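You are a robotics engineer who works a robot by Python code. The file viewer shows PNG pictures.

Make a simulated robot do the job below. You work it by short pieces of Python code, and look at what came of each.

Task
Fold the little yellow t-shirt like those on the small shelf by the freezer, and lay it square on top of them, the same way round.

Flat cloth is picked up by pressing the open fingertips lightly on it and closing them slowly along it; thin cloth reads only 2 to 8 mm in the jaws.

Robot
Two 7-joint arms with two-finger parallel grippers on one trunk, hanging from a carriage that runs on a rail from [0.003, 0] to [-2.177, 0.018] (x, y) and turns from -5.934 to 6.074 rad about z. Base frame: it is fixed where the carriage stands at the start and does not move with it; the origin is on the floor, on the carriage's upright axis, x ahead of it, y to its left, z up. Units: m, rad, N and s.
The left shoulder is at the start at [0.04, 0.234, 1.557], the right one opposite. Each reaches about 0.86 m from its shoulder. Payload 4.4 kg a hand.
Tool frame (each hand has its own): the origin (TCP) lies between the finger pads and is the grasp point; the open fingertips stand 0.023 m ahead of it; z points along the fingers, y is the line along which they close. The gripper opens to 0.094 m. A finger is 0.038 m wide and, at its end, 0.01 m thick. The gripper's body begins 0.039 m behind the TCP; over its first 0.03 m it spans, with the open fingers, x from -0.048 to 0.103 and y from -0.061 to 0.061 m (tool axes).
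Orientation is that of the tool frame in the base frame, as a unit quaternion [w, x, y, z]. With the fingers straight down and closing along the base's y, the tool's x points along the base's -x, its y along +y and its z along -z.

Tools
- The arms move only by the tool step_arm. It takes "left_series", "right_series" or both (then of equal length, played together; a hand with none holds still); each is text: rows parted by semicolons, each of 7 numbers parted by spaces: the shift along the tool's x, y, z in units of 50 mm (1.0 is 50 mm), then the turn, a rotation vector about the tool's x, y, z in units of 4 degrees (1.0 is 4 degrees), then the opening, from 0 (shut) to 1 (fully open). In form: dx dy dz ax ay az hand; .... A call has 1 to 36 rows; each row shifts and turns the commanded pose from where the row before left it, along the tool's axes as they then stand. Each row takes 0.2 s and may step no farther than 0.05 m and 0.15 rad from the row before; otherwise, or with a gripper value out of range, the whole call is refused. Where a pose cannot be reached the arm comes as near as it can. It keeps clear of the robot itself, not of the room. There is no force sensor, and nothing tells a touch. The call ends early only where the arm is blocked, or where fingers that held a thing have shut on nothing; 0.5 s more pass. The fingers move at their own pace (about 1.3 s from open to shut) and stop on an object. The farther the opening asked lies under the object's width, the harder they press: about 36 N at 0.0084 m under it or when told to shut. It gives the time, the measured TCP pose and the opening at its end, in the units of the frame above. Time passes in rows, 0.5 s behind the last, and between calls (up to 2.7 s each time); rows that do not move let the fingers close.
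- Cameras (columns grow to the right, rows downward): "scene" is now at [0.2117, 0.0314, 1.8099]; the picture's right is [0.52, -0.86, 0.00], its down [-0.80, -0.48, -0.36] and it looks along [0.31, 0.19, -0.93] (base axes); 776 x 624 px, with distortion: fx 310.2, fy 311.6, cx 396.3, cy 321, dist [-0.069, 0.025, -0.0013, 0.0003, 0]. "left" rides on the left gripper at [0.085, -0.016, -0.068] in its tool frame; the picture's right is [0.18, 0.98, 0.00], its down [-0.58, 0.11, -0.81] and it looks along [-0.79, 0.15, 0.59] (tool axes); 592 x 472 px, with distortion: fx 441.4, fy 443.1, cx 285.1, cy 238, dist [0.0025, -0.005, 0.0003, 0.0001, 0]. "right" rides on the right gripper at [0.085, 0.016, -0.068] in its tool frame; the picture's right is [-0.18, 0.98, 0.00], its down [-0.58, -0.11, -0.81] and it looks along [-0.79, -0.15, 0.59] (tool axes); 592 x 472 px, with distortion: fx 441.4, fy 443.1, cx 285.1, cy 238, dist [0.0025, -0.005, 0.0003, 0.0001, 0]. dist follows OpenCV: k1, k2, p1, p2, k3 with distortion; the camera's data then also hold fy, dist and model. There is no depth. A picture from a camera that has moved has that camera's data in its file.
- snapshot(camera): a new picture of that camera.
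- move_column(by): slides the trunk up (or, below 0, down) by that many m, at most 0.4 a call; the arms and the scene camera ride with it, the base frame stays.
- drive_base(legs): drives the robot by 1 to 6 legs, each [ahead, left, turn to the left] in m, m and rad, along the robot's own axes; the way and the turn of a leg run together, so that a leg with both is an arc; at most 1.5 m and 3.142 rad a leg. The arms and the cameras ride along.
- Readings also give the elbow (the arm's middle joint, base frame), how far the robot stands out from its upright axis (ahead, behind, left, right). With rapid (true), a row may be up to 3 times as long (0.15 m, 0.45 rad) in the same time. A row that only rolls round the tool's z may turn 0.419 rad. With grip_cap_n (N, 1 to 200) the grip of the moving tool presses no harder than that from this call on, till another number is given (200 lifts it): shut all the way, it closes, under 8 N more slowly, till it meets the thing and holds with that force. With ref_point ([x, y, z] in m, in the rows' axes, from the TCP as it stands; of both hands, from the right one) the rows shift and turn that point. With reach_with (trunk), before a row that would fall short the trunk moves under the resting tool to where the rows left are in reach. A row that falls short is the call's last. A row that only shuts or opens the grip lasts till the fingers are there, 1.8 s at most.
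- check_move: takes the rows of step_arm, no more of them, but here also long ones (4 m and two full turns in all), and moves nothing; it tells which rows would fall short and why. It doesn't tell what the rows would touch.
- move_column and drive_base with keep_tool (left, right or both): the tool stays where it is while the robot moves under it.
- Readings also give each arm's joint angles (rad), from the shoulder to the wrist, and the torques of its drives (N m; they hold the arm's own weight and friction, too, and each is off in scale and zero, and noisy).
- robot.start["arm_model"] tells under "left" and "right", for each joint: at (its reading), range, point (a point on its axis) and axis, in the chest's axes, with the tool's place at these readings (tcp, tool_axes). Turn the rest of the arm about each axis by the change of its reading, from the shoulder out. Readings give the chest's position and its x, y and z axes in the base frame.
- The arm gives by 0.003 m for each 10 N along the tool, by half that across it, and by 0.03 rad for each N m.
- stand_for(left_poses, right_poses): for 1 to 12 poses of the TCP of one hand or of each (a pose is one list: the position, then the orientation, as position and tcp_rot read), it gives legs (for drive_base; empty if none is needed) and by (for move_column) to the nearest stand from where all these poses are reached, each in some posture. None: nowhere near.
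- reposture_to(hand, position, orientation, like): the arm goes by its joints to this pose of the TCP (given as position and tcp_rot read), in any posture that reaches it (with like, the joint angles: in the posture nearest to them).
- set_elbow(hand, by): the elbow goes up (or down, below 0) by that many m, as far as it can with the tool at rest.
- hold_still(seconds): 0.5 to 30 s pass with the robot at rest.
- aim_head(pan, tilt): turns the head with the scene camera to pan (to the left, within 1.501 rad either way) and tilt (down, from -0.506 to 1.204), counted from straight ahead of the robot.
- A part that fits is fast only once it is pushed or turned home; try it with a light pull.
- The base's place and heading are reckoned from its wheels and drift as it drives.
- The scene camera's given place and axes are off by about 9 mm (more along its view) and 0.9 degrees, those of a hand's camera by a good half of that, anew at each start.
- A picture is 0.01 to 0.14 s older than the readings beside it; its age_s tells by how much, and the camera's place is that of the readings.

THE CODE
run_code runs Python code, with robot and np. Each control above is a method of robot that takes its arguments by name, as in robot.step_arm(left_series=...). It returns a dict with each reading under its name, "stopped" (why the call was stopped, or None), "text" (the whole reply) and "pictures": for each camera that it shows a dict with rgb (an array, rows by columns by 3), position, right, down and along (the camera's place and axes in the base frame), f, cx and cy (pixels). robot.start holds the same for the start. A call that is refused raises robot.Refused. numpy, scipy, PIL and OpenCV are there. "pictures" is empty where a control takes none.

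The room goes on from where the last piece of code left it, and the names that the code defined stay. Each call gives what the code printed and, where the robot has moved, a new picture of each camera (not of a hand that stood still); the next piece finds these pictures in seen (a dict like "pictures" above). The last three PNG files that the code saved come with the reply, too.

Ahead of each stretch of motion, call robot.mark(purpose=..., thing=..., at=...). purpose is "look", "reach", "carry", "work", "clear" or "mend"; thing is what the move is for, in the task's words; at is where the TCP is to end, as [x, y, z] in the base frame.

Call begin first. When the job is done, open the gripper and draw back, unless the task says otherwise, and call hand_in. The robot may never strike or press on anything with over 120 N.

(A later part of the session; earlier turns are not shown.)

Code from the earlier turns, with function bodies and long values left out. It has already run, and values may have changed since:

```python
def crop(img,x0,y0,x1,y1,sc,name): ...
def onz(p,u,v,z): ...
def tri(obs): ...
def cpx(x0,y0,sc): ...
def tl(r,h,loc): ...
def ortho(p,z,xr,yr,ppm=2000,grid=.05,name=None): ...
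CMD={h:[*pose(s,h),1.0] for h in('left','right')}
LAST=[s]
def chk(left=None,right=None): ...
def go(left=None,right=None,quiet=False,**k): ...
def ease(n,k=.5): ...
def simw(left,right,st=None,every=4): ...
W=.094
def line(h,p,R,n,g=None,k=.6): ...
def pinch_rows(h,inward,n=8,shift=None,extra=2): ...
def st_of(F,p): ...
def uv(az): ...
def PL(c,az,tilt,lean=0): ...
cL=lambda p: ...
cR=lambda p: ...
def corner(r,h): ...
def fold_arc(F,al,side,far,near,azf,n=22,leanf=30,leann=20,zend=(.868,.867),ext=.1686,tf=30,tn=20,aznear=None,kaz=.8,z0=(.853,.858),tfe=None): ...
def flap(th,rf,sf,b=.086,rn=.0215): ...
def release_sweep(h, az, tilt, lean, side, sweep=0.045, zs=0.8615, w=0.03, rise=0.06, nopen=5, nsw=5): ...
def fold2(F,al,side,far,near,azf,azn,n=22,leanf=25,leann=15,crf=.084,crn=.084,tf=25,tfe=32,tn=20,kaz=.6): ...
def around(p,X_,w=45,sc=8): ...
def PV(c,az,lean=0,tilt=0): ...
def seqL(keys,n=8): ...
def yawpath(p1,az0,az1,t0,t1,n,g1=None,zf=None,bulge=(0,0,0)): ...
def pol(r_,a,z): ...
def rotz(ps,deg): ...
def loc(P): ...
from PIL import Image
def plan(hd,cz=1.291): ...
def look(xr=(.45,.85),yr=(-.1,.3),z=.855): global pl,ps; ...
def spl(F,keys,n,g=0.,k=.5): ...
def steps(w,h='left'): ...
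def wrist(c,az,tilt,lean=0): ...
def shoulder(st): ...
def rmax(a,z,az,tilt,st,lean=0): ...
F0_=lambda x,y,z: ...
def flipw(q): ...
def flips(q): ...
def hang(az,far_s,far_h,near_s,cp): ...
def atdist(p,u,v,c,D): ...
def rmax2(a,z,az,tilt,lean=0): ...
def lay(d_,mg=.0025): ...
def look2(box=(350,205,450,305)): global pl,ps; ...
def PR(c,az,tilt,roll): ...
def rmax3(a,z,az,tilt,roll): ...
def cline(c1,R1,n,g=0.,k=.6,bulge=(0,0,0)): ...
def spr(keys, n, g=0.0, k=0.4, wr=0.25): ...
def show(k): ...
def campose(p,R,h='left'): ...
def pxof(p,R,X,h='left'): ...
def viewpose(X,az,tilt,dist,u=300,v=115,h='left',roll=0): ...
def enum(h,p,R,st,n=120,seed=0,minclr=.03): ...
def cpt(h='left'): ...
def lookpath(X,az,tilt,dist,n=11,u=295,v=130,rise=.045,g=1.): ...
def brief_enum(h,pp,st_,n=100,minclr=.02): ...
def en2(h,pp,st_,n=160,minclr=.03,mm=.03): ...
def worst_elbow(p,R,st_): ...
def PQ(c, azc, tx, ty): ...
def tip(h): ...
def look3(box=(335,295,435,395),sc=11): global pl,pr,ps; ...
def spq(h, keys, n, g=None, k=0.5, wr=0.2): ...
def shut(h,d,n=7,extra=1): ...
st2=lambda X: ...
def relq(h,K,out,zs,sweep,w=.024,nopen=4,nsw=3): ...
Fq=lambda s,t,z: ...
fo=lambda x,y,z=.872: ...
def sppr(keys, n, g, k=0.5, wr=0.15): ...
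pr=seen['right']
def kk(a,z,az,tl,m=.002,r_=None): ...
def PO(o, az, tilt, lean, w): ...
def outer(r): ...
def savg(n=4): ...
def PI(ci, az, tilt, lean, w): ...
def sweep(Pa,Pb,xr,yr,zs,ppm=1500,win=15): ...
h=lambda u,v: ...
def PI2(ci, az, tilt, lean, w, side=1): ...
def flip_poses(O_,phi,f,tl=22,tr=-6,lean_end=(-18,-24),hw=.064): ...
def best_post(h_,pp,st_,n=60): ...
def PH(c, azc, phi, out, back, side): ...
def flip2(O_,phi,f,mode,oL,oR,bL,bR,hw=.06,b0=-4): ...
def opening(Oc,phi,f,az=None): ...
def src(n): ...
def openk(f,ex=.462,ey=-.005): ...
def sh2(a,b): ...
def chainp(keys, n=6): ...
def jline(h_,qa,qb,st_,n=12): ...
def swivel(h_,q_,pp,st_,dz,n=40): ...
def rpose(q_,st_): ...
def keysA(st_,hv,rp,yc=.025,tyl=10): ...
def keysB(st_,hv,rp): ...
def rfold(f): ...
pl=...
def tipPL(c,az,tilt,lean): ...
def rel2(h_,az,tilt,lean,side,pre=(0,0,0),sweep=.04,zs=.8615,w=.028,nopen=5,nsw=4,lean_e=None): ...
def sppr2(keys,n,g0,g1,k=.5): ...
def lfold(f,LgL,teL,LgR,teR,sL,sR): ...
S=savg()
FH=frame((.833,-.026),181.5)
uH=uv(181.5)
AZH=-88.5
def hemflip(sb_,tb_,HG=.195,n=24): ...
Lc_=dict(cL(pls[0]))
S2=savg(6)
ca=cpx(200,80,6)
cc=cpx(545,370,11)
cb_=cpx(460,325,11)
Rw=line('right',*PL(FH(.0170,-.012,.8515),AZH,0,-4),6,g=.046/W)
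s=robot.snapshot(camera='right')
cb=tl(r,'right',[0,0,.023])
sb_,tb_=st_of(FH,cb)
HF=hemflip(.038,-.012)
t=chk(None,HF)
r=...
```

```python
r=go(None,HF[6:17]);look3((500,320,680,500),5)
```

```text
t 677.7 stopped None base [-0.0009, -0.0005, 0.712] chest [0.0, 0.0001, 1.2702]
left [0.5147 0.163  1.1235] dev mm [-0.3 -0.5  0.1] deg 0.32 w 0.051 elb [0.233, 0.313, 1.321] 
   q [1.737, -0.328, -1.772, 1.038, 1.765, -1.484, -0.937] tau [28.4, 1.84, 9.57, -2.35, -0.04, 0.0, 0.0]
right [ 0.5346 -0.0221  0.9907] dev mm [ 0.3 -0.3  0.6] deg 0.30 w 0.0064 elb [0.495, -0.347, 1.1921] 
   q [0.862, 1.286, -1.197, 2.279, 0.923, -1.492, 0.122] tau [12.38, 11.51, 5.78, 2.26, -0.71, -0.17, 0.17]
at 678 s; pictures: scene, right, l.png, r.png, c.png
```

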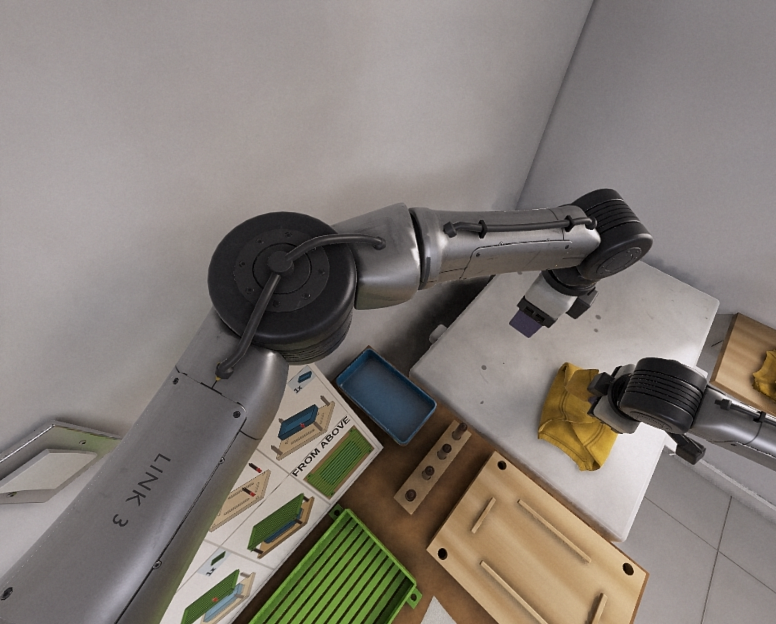

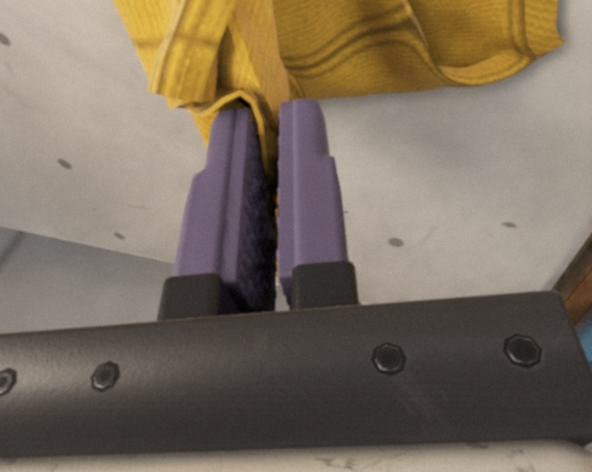

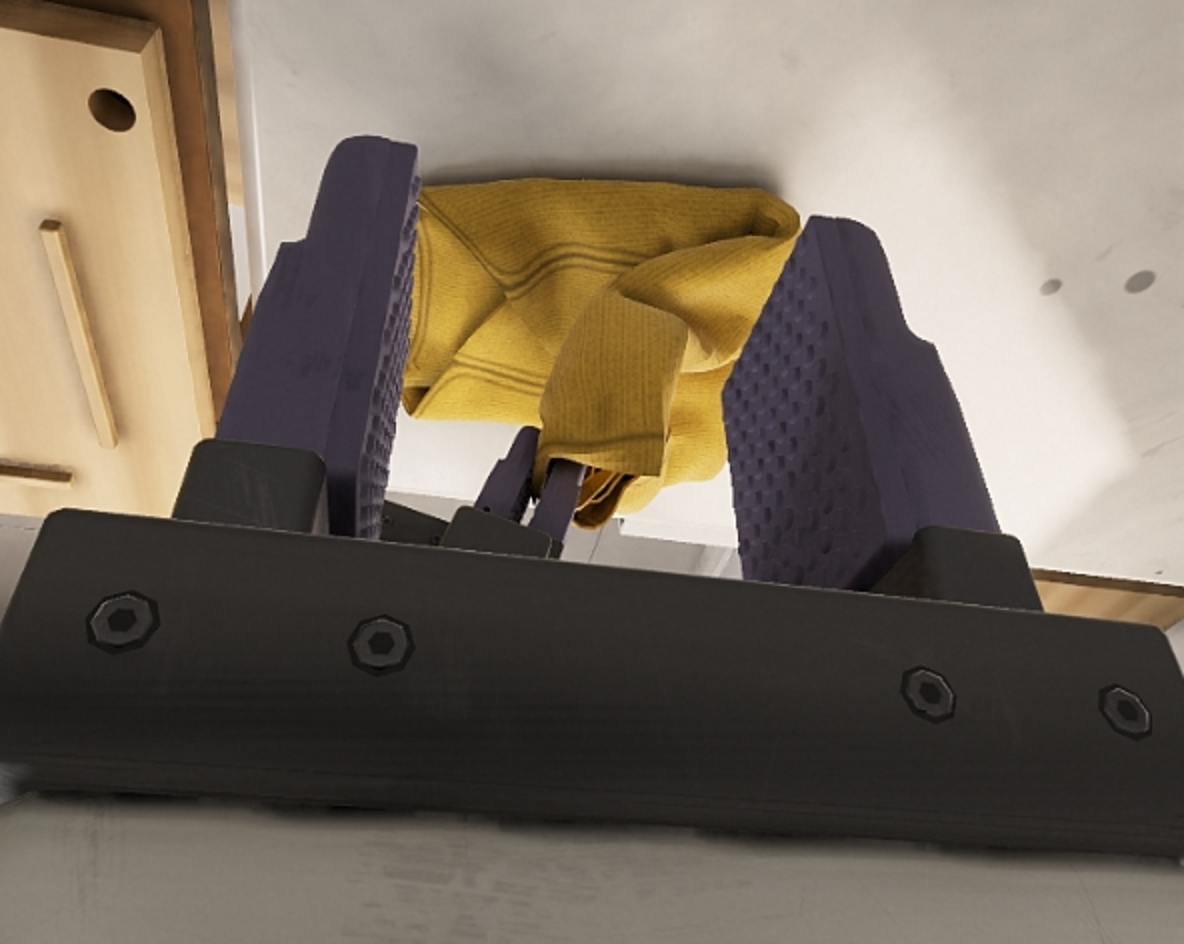

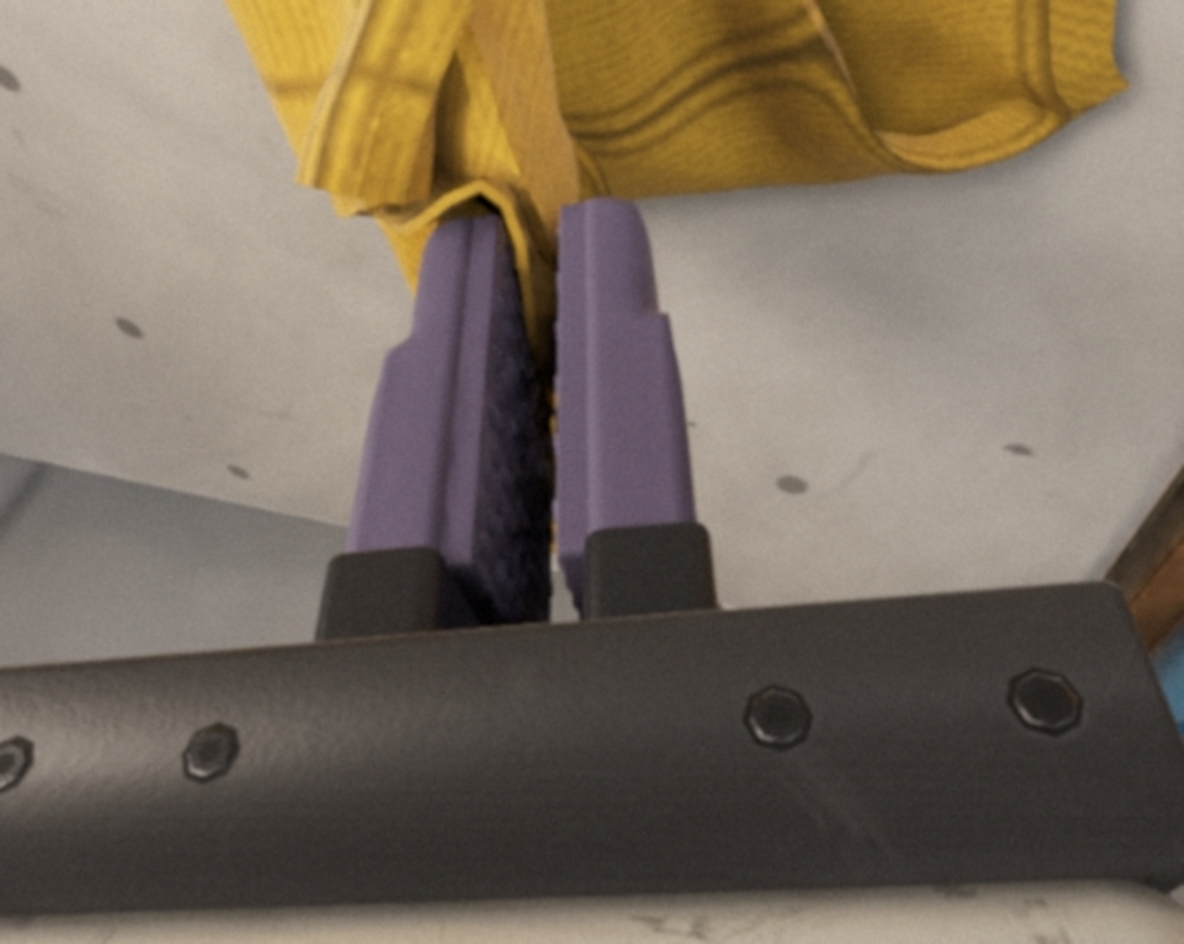

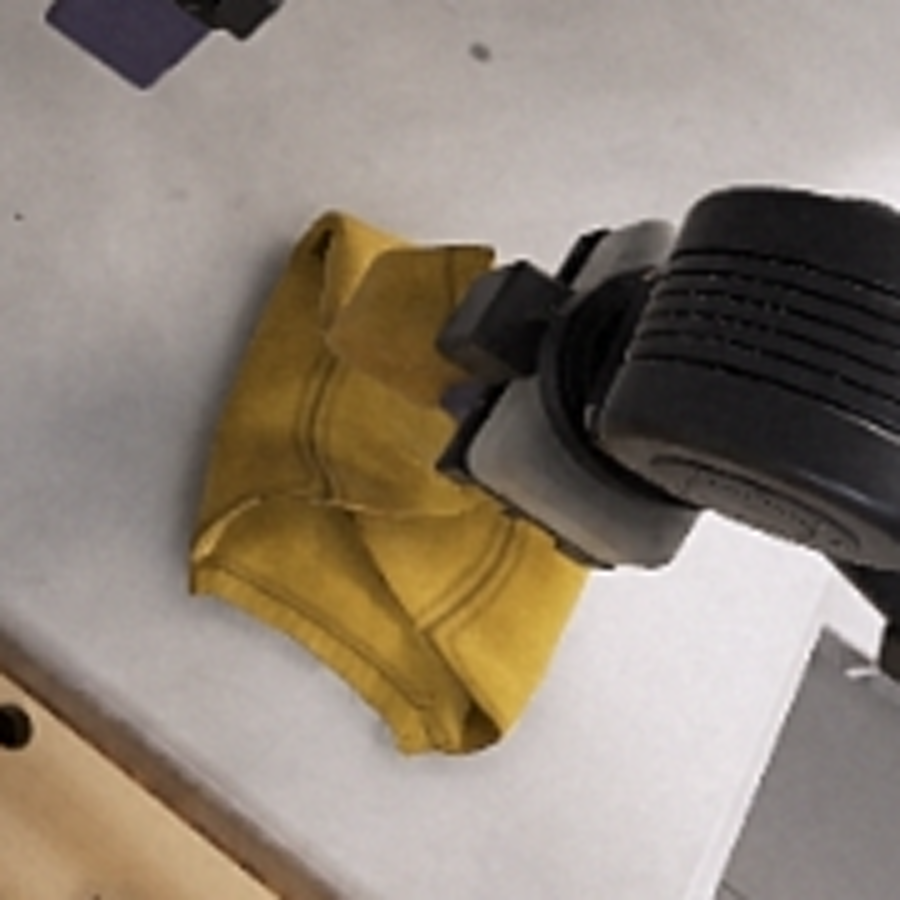

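```python
r=go(None,HF[17:]);look3((500,320,680,500),5)
```

```text
t 679.8 stopped None base [-0.0009, -0.0005, 0.71] chest [-0.0001, -0.0, 1.2702]
left [0.5146 0.1628 1.1235] dev mm [-0.4 -0.7  0.1] deg 0.32 w 0.051 elb [0.233, 0.313, 1.321] 
   q [1.737, -0.328, -1.772, 1.038, 1.765, -1.484, -0.937] tau [28.53, 2.05, 9.9, -2.25, -0.06, -0.04, -0.04]
right [ 0.4912 -0.0239  0.9061] dev mm [ 0.  -1.  -0.2] deg 0.29 w 0.0064 elb [0.487, -0.334, 1.146] 
   q [0.681, 1.192, -1.314, 2.285, 0.572, -1.456, 0.298] tau [11.74, 11.04, 4.58, 3.64, -0.7, -0.16, 0.09]
at 680 s; pictures: scene, right, l.png, r.png, c.png
```

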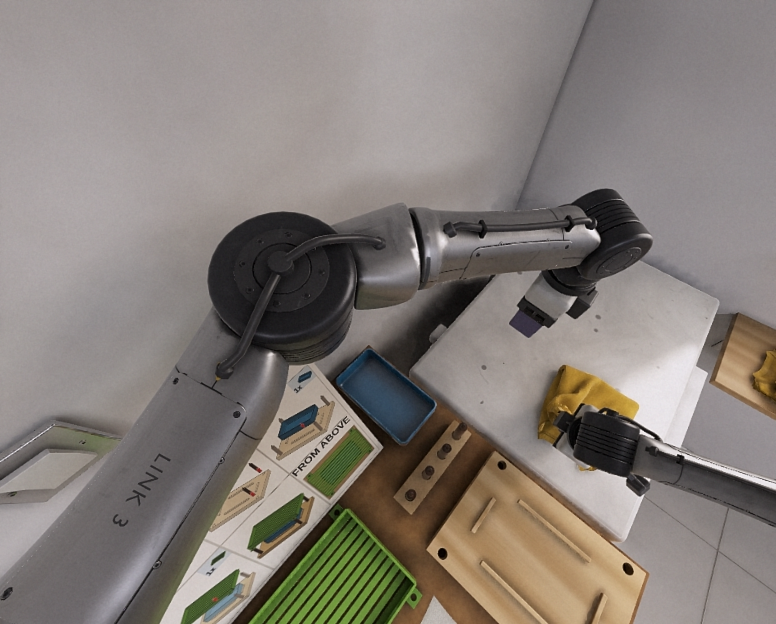

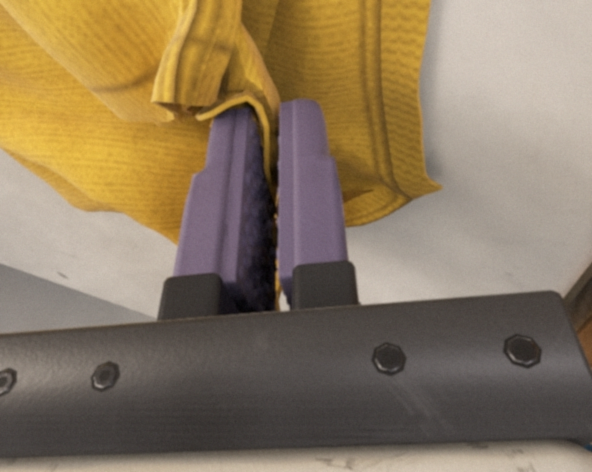

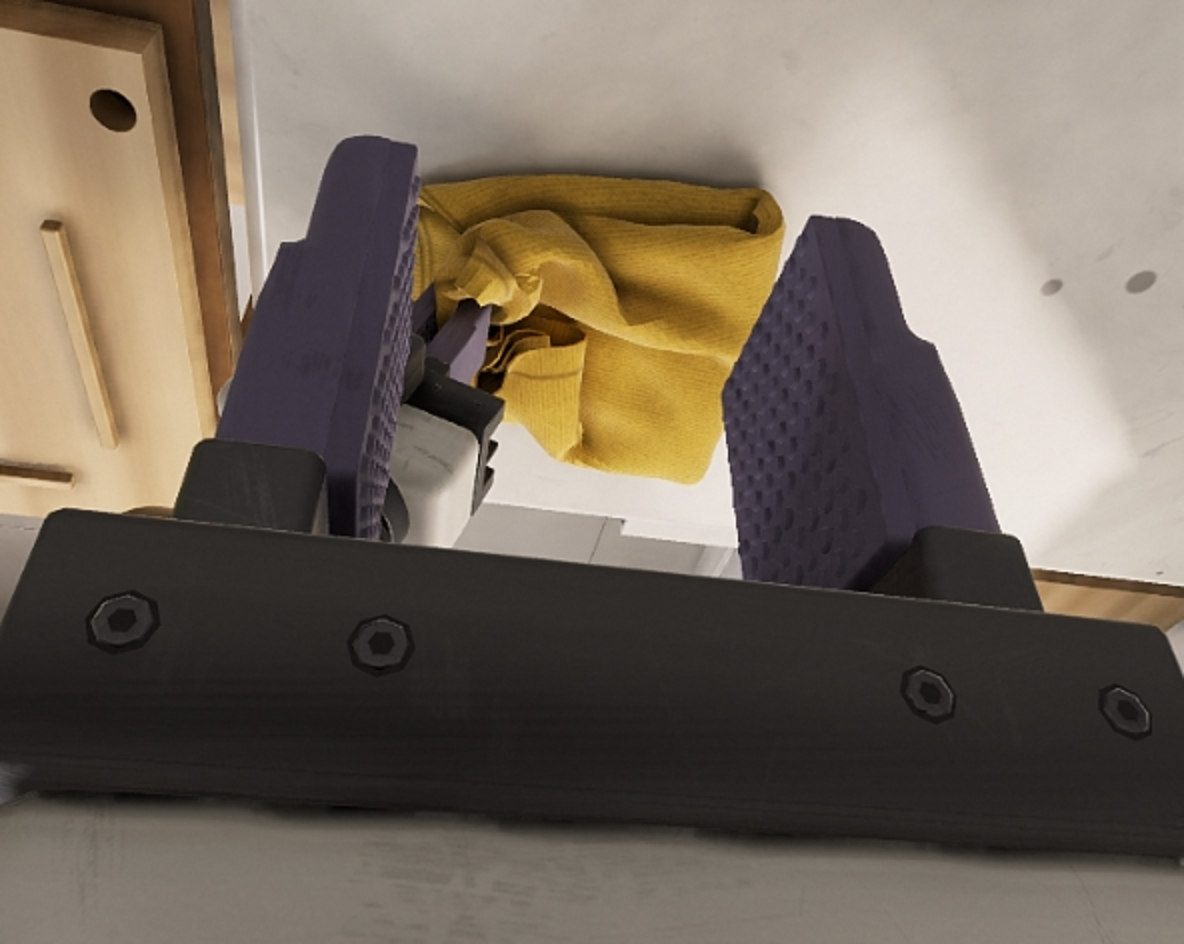

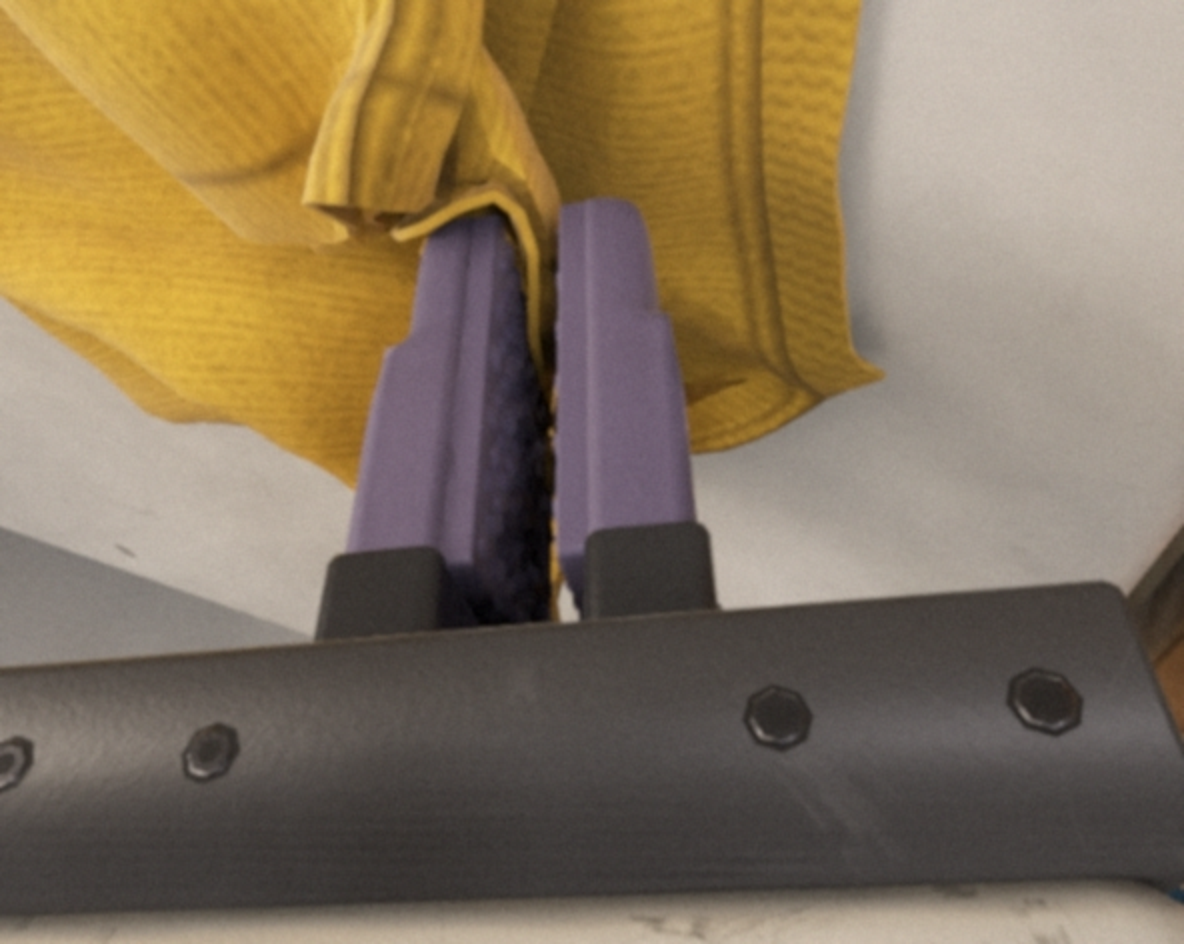

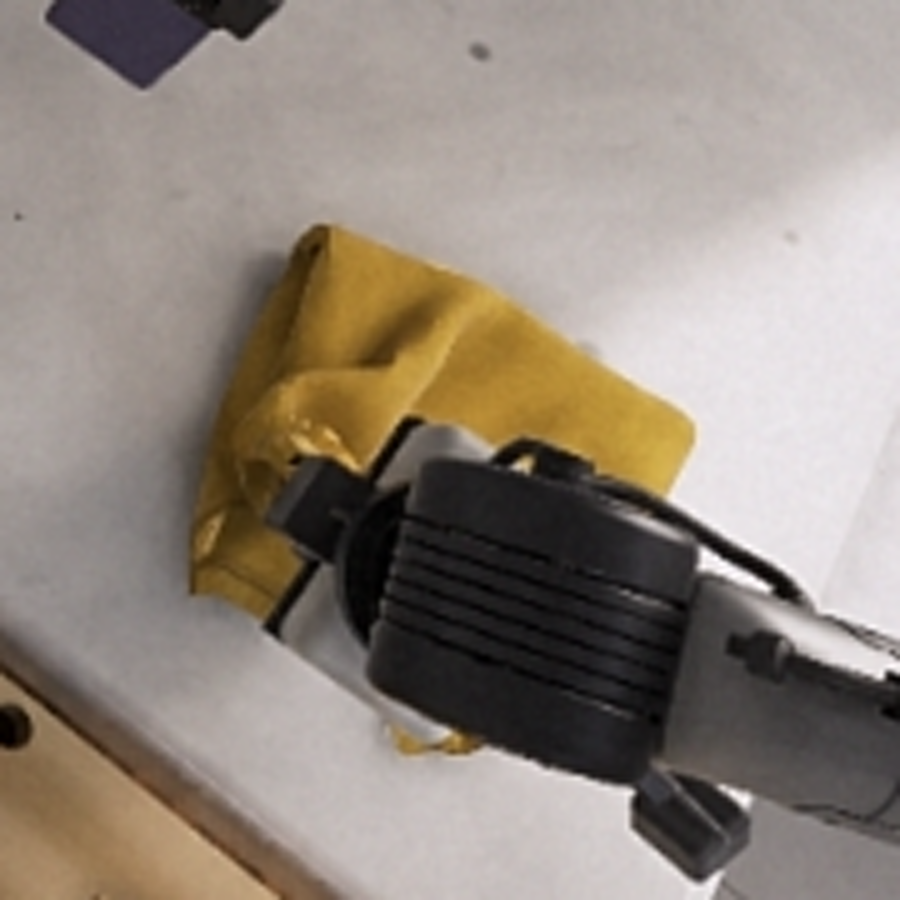

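```python
S3=savg();Lc_=cL(pl);cc=cpx(500,320,5)
for n,a,c in(('foldL',(783,225),(327,226)),('foldR',(700,482),(693,425))):
    X_,e=tri([(Lc_,*h(*a)),(S3,*cc(*c))]);print(n,X_.round(4),np.round(e,4))
Rc_=cR(pr)
print('neckL',onz(Rc_,*h(882,375),.854).round(4),'collar',onz(Rc_,*h(838,170),.853).round(4))
print(onz(S3,*cc(192,595),.854).round(4),onz(S3,*cc(400,752),.854).round(4))
print(tl(LAST[0],'right',[0,0,.023]))
```

```text
foldL [0.6319 0.0457 0.873 ] [0.0004 0.0004]
foldR [ 0.6441 -0.1159  0.8809] [0.0003 0.0003]
neckL [0.4559 0.0107 0.854 ] collar [ 0.4672 -0.0293  0.853 ]
[0.4559 0.0119 0.854 ] [ 0.4555 -0.0825  0.854 ]
[ 0.4998 -0.0238  0.8848]
at 680 s; pictures: none, as the robot has not moved
```

```python
az=AZH;c0=CMD['right'][0]+CMD['right'][1]@np.array([0,0,.023]);w_=.032;Rw=[]
for f in(.35,.8,1.): Rw.append((*PL(c0-uH*.014*f+[0,0,-.001*f],az,0,22),0.))
c0=c0-uH*.014+[0,0,-.001]
for i in range(1,6):
    f=i/5;c=c0+uH*(.004*f+(w_/2-.003)*np.clip((i-1)/4,0,1));c[2]=c0[2]-.001*f
    Rw.append((*PL(c,az,0,22*(1-f)),min(1,f*1.25)*w_/W))
for i in range(1,8):
    f=i/7;Rw.append((*PL(c+uH*.058*f+[0,0,-.010*f],az,0,-8*f),w_/W))
c=c+uH*.058+[0,0,-.010];print(c)
Rw+=[(*PL(c+uH*.004+[0,0,.015],az,0,-10),w_/W),(*PL(c+uH*.002+[0,0,.035],az,0,-9),w_/W)]
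c=c+uH*.002+[0,0,.035]
for f in ease(7,.5):
    Rw.append((*PL(c+(np.array([.485,-.11,.96])-c)*f,az,0,-9*(1-f)),(w_+.035*f)/W))
print(steps(Rw,'right'));simw(None,Rw,every=4);t=chk(None,Rw)
```

```text
[ 0.4388 -0.0243  0.873 ]
(np.float64(0.0201), 0.077)
0       err 0.000 0.000 arms 0.130 L wall 0.062 R table 0.048 elb [0.23 0.31 1.32] [ 0.49 -0.33  1.15] [ 1.7 -0.3 -1.8  1.   1.8 -1.5 -0.9] [ 0.7  1.2 -1.3  2.3  0.6 -1.4  0.3]
4       err 0.000 0.000 arms 0.123 L wall 0.062 R table 0.064 elb [0.23 0.31 1.32] [ 0.49 -0.34  1.16] [ 1.7 -0.3 -1.8  1.   1.8 -1.5 -0.9] [ 0.7  1.2 -1.3  2.2  0.8 -1.4  0.2]
8       err 0.000 0.000 arms 0.124 L wall 0.062 R table 0.069 elb [0.23 0.31 1.32] [ 0.49 -0.34  1.16] [ 1.7 -0.3 -1.8  1.   1.8 -1.5 -0.9] [ 0.7  1.2 -1.3  2.1  1.1 -1.3  0.1]
12      err 0.000 0.000 arms 0.127 L wall 0.062 R table 0.048 elb [0.23 0.31 1.32] [ 0.49 -0.34  1.15] [ 1.7 -0.3 -1.8  1.   1.8 -1.5 -0.9] [ 0.7  1.2 -1.3  2.2  1.1 -1.3  0.1]
16      err 0.000 0.000 arms 0.119 L wall 0.062 R table 0.051 elb [0.23 0.31 1.32] [ 0.49 -0.34  1.17] [ 1.7 -0.3 -1.8  1.   1.8 -1.5 -0.9] [ 0.7  1.2 -1.2  2.3  1.2 -1.4  0.1]
20      err 0.000 0.000 arms 0.160 L wall 0.062 R table 0.089 elb [0.23 0.31 1.32] [ 0.47 -0.39  1.22] [ 1.7 -0.3 -1.8  1.   1.8 -1.5 -0.9] [ 0.7  1.4 -1.2  2.3  1.2 -1.3  0. ]
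23      err 0.000 0.000 arms 0.182 L wall 0.062 R table 0.116 elb [0.23 0.31 1.32] [ 0.45 -0.42  1.25] [ 1.7 -0.3 -1.8  1.   1.8 -1.5 -0.9] [ 0.8  1.6 -1.2  2.4  1.2 -1.3 -0. ]
worst [0.     0.0002] [0.1195 0.0625 0.039 ]
check: every row is in reach
at 680 s; pictures: scene
```

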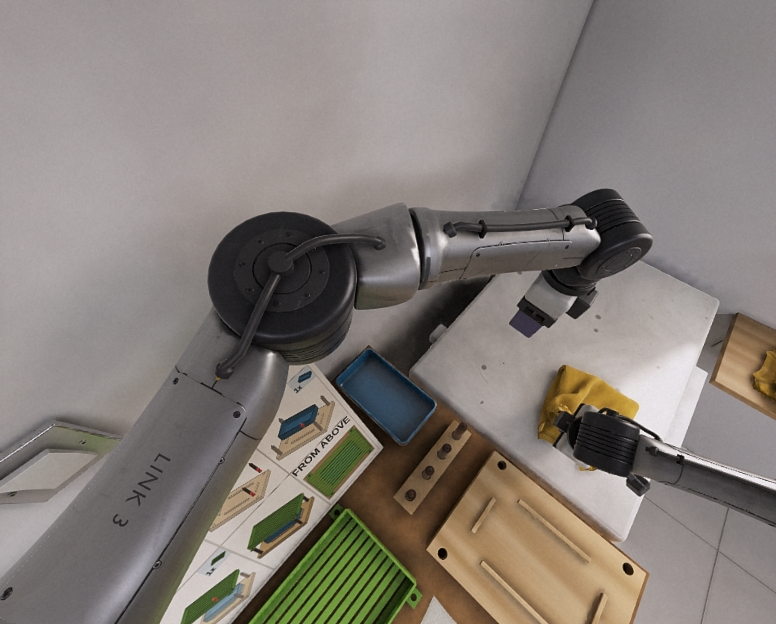

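```python
robot.mark(purpose="clear",thing="hem of the yellow t-shirt",at=[float(v) for v in Rw[-1][0]])
r=go(None,Rw[:17]);look3((500,320,680,500),5)
```

```text
t 683.6 stopped None base [-0.0009, -0.0005, 0.712] chest [-0.0001, 0.0001, 1.2704]
left [0.5146 0.163  1.1234] dev mm [-0.4 -0.5  0. ] deg 0.32 w 0.051 elb [0.233, 0.313, 1.321] 
   q [1.735, -0.328, -1.772, 1.038, 1.765, -1.484, -0.937] tau [28.62, 1.77, 9.83, -2.8, -0.04, -0.05, -0.03]
right [ 0.4403 -0.0248  0.931 ] dev mm [-0.1 -0.5  0.3] deg 0.23 w 0.0325 elb [0.491, -0.341, 1.168] 
   q [0.754, 1.239, -1.253, 2.258, 1.239, -1.361, 0.108] tau [11.89, 11.83, 5.54, 3.01, -0.27, -0.22, 0.22]
at 684 s; pictures: scene, right, l.png, r.png, c.png
```

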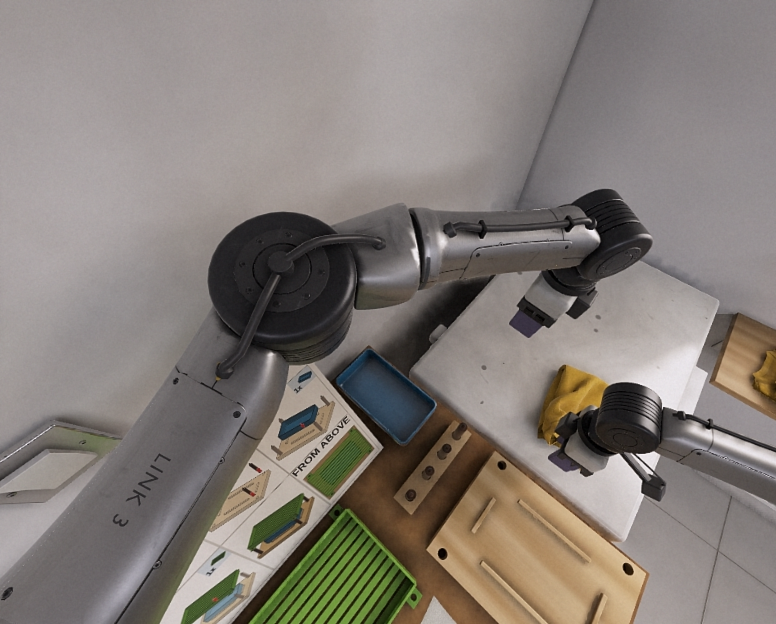

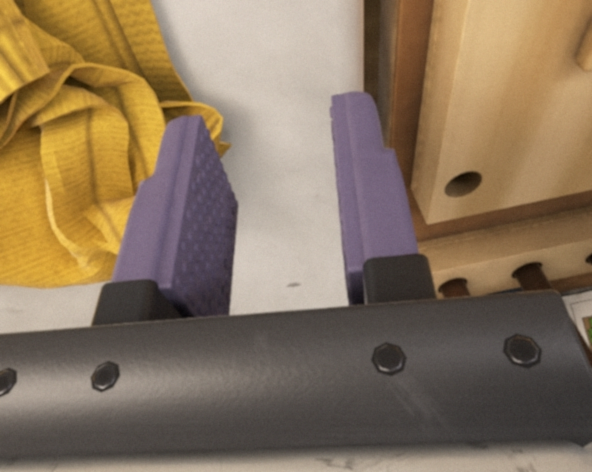

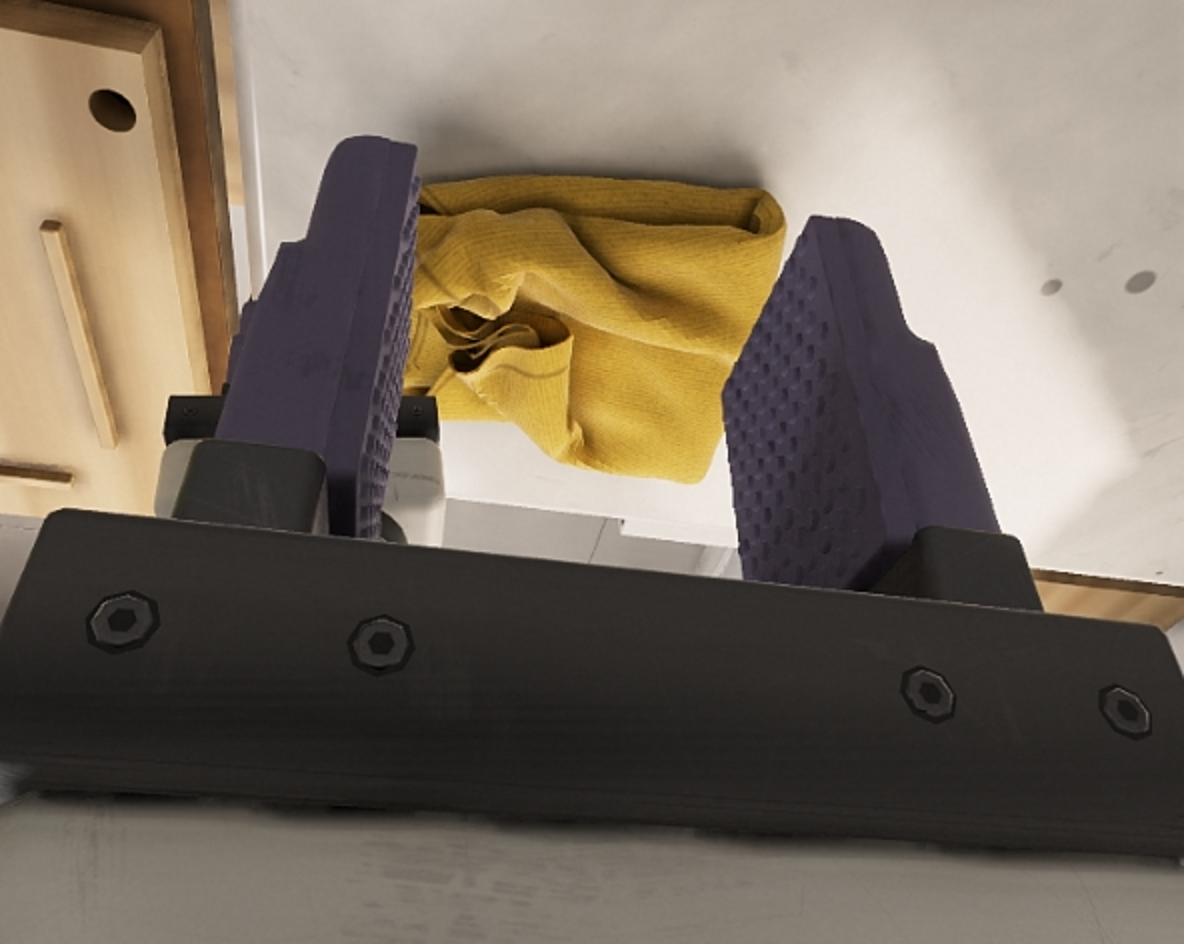

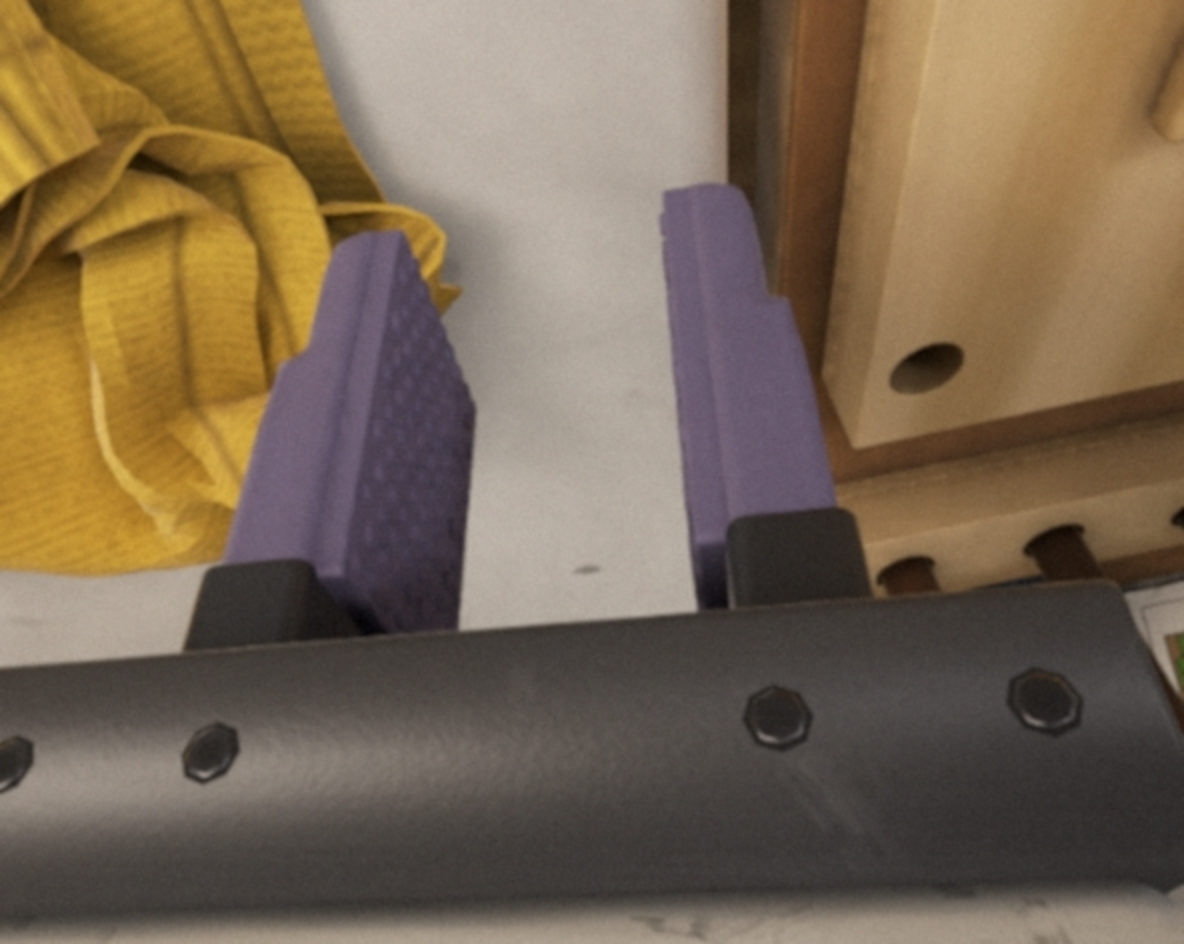

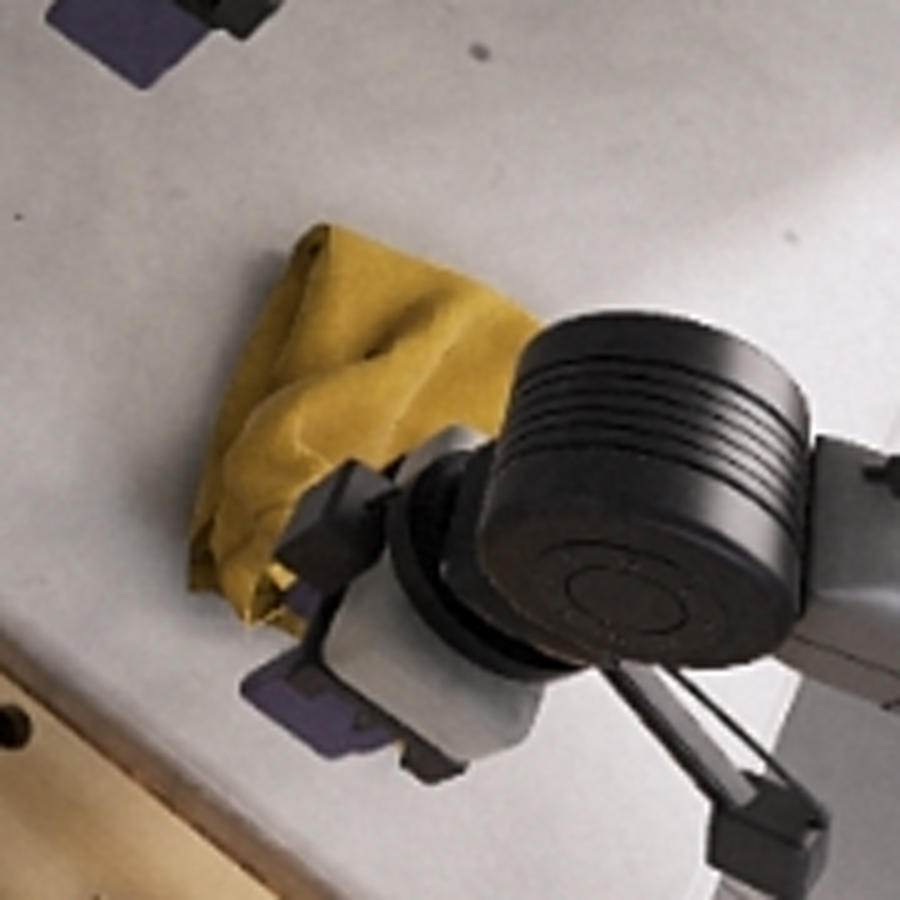

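```python
c=CMD['right'][0]+CMD['right'][1]@np.array([0,0,.023])
Rw=[]
for f in ease(9,.5):
    Rw.append((*PL(c+(np.array([.53,-.135,.965])-c)*f+[0,0,.012*np.sin(np.pi*f)],AZH,0,-9*(1-f)),(.032+.04*f)/W))
print(steps(Rw,'right'));simw(None,Rw,every=4);t=chk(None,Rw)
if 'every row' in t:
    r=go(None,Rw);look3((520,340,660,490),7)
    Image.fromarray(pr['rgb']).resize((1184,944)).save('r.png');crop(pl['rgb'],190,70,410,260,5,'l.png')
```

```text
(np.float64(0.022), 0.022)
0       err 0.000 0.000 arms 0.126 L wall 0.062 R table 0.059 elb [0.23 0.31 1.32] [ 0.49 -0.35  1.18] [ 1.7 -0.3 -1.8  1.   1.8 -1.5 -0.9] [ 0.8  1.3 -1.2  2.3  1.2 -1.4  0.1]
4       err 0.000 0.000 arms 0.167 L wall 0.062 R table 0.117 elb [0.23 0.31 1.32] [ 0.46 -0.4   1.23] [ 1.7 -0.3 -1.8  1.   1.8 -1.5 -0.9] [ 0.8  1.5 -1.2  2.3  1.3 -1.3 -0.1]
8       err 0.000 0.000 arms 0.198 L wall 0.062 R table 0.156 elb [0.23 0.31 1.32] [ 0.44 -0.43  1.27] [ 1.7 -0.3 -1.8  1.   1.8 -1.5 -0.9] [ 0.8  1.6 -1.2  2.2  1.3 -1.2 -0.2]
worst [0.     0.0002] [0.126  0.0619 0.0593]
check: every row is in reach
t 685.7 stopped None base [-0.0009, -0.0005, 0.712] chest [0.0001, -0.0001, 1.2704]
left [0.5148 0.1628 1.1235] dev mm [-0.2 -0.7  0.1] deg 0.32 w 0.051 elb [0.233, 0.313, 1.321] 
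   q [1.735, -0.328, -1.772, 1.038, 1.765, -1.484, -0.937] tau [28.76, 1.73, 9.71, -2.83, -0.04, -0.07, -0.05]
right [ 0.5304 -0.1355  0.9881] dev mm [ 0.4 -0.5  0.1] deg 0.28 w 0.0725 elb [0.44, -0.425, 1.271] 
   q [0.756, 1.62, -1.183, 2.225, 1.335, -1.213, -0.232] tau [8.27, 14.68, 5.39, 1.11, -0.49, -0.07, 0.17]
at 686 s; pictures: scene, right, c.png, r.png, l.png
```

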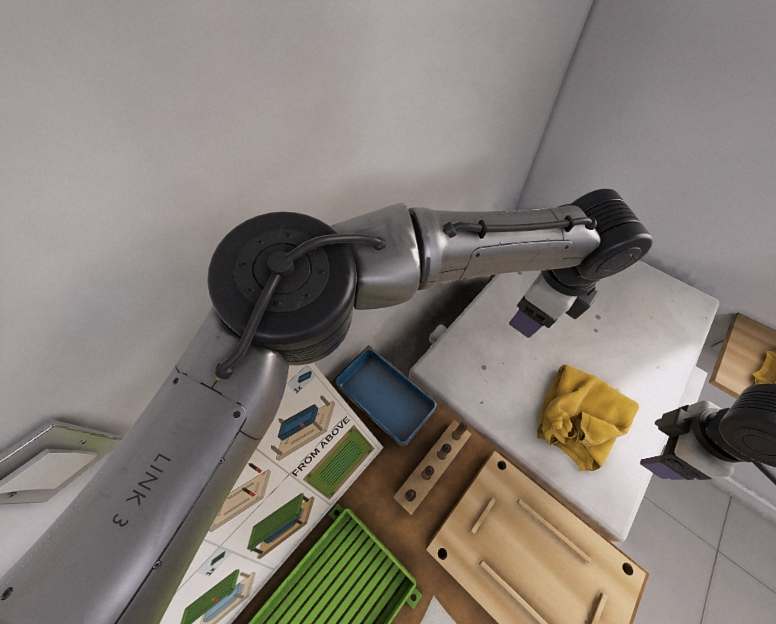

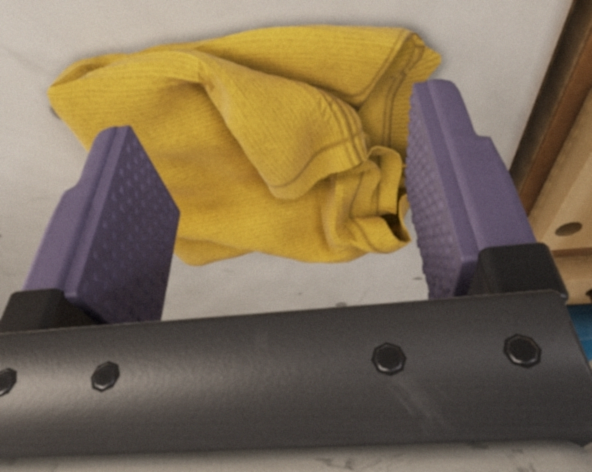

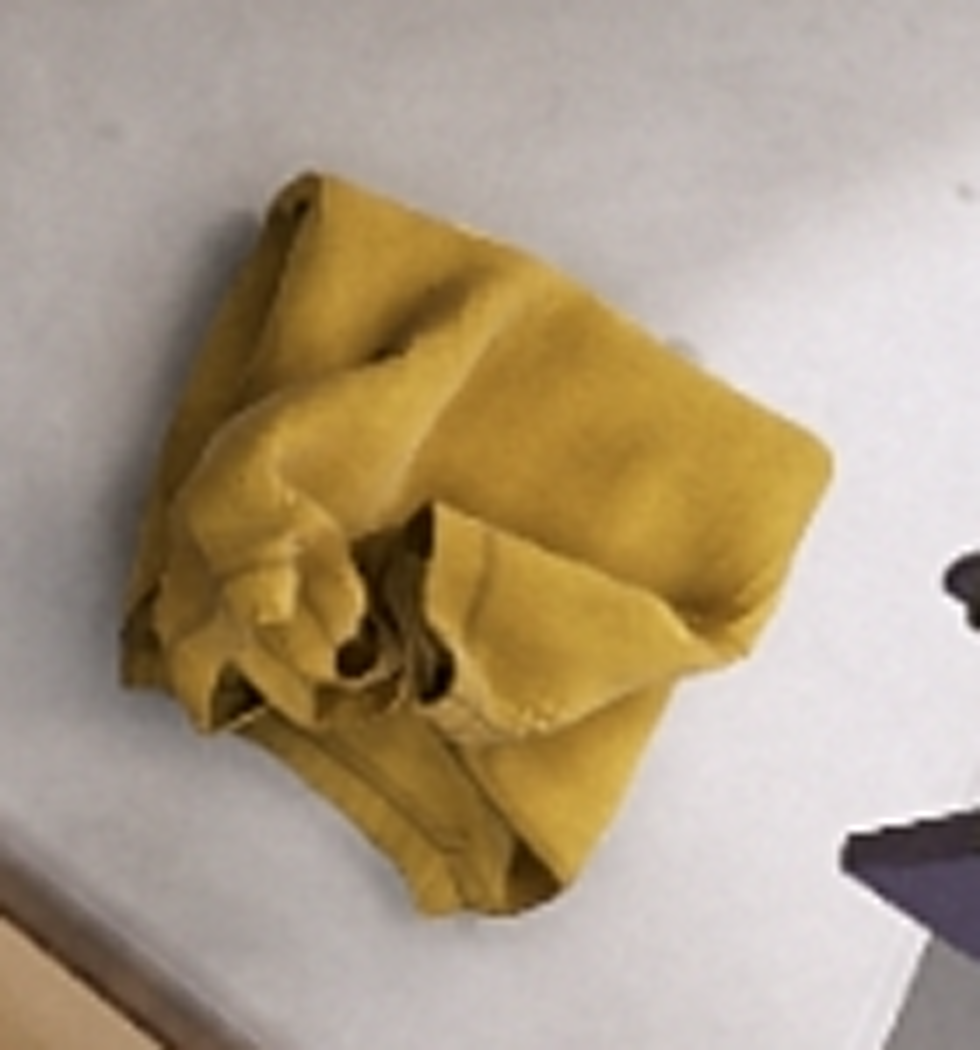

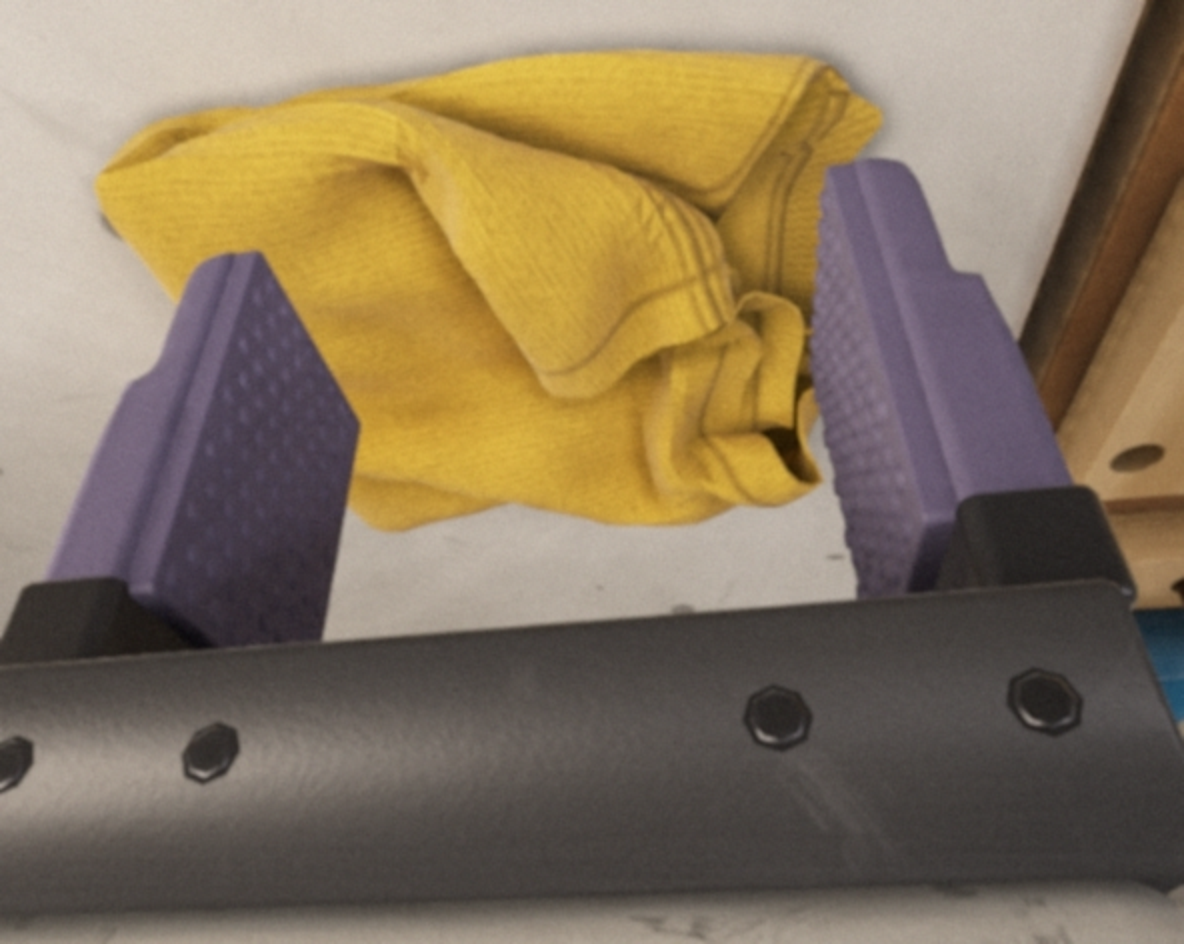

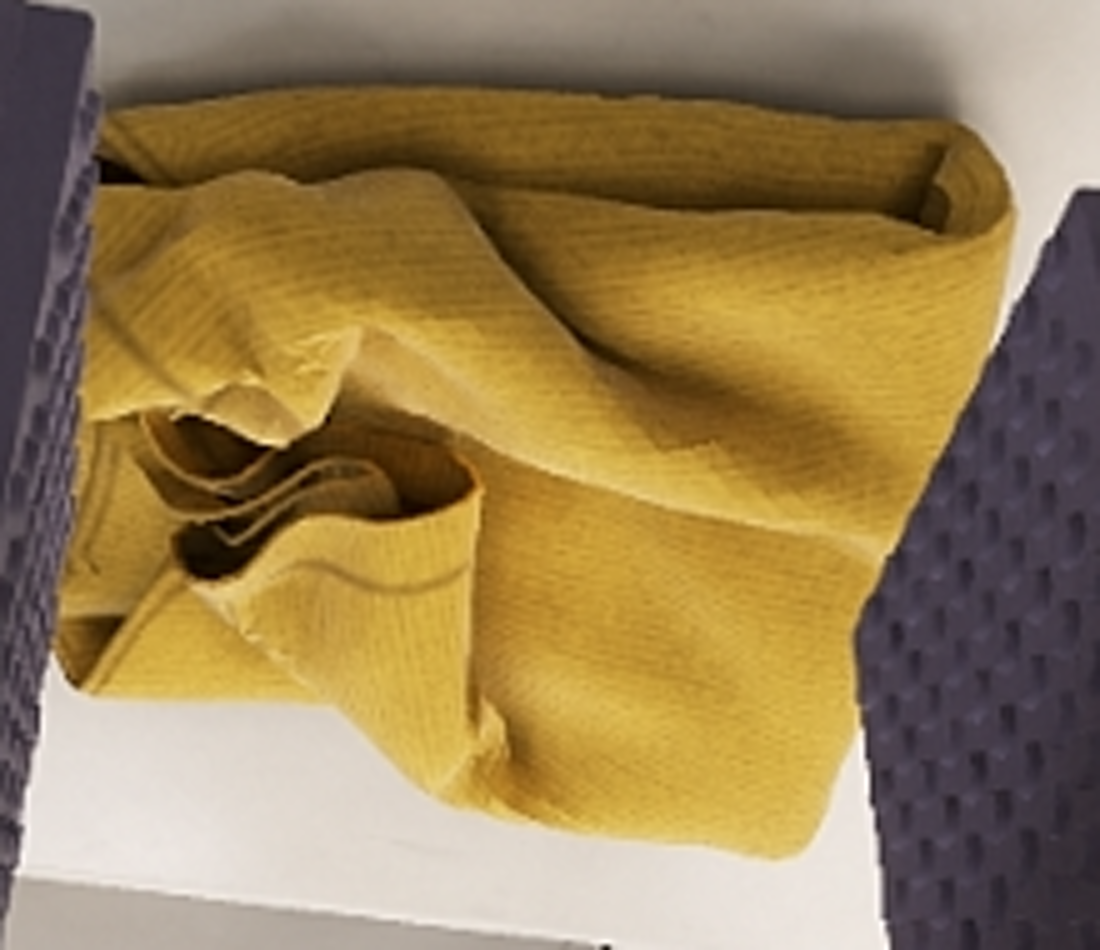

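```python
S4=savg(6);Lc_=cL(pl);Rc_=cR(pr);cc=cpx(520,340,7);ca=cpx(190,70,5)
P4={}
for n,c,a,b in(('tip',(435,503),(482,490),(555,395)),('flapcorner',(445,695),(205,578),(730,318)),('crease_out',(745,655),(440,790),(400,110)),('Lcorner',(210,730),None,(820,485)),('Lhem2',(318,722),None,(790,300)),('Lpeak',(360,640),(290,445),(755,335)),('foldR',(833,465),(790,858),(100,185)),('foldL',(318,178),(1012,215),(400,530)),('neckR',(425,912),None,(882,120)),('shR',(565,888),(88,692),(815,58))):
    ob=[(S4,*cc(*c))]+([(Lc_,*ca(*a))] if a else [])+([(Rc_,*h(*b))] if b else [])
    X_,e=tri(ob);P4[n]=X_;print(n,X_.round(4),np.round(e,4))
ortho(S4,0.88,(0.42,0.68),(-0.16,0.10),3800,0.02,'o.png')
crop(Rc_['rgb'],240,60,440,280,5,'r.png')
```

```text
tip [ 0.5511 -0.0256  0.8823] [0.0018 0.002  0.0021]
flapcorner [ 0.5003 -0.0523  0.8859] [0.0005 0.003  0.0034]
crease_out [ 0.567  -0.1179  0.8765] [0.0049 0.0064 0.0018]
Lcorner [0.4589 0.0027 0.8968] [0.0142 0.0142]
Lhem2 [ 0.4787 -0.034   0.8637] [0.0019 0.0019]
Lpeak [ 0.5032 -0.0298  0.8731] [0.0021 0.013  0.0149]
foldR [ 0.6409 -0.1159  0.8831] [0.0011 0.0009 0.0005]
foldL [0.6265 0.048  0.8784] [0.0025 0.0038 0.0052]
neckR [ 0.4559 -0.084   0.8543] [0.001 0.001]
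shR [ 0.4802 -0.1088  0.8662] [0.0032 0.0021 0.0051]
at 686 s; pictures: o.png, r.png
```

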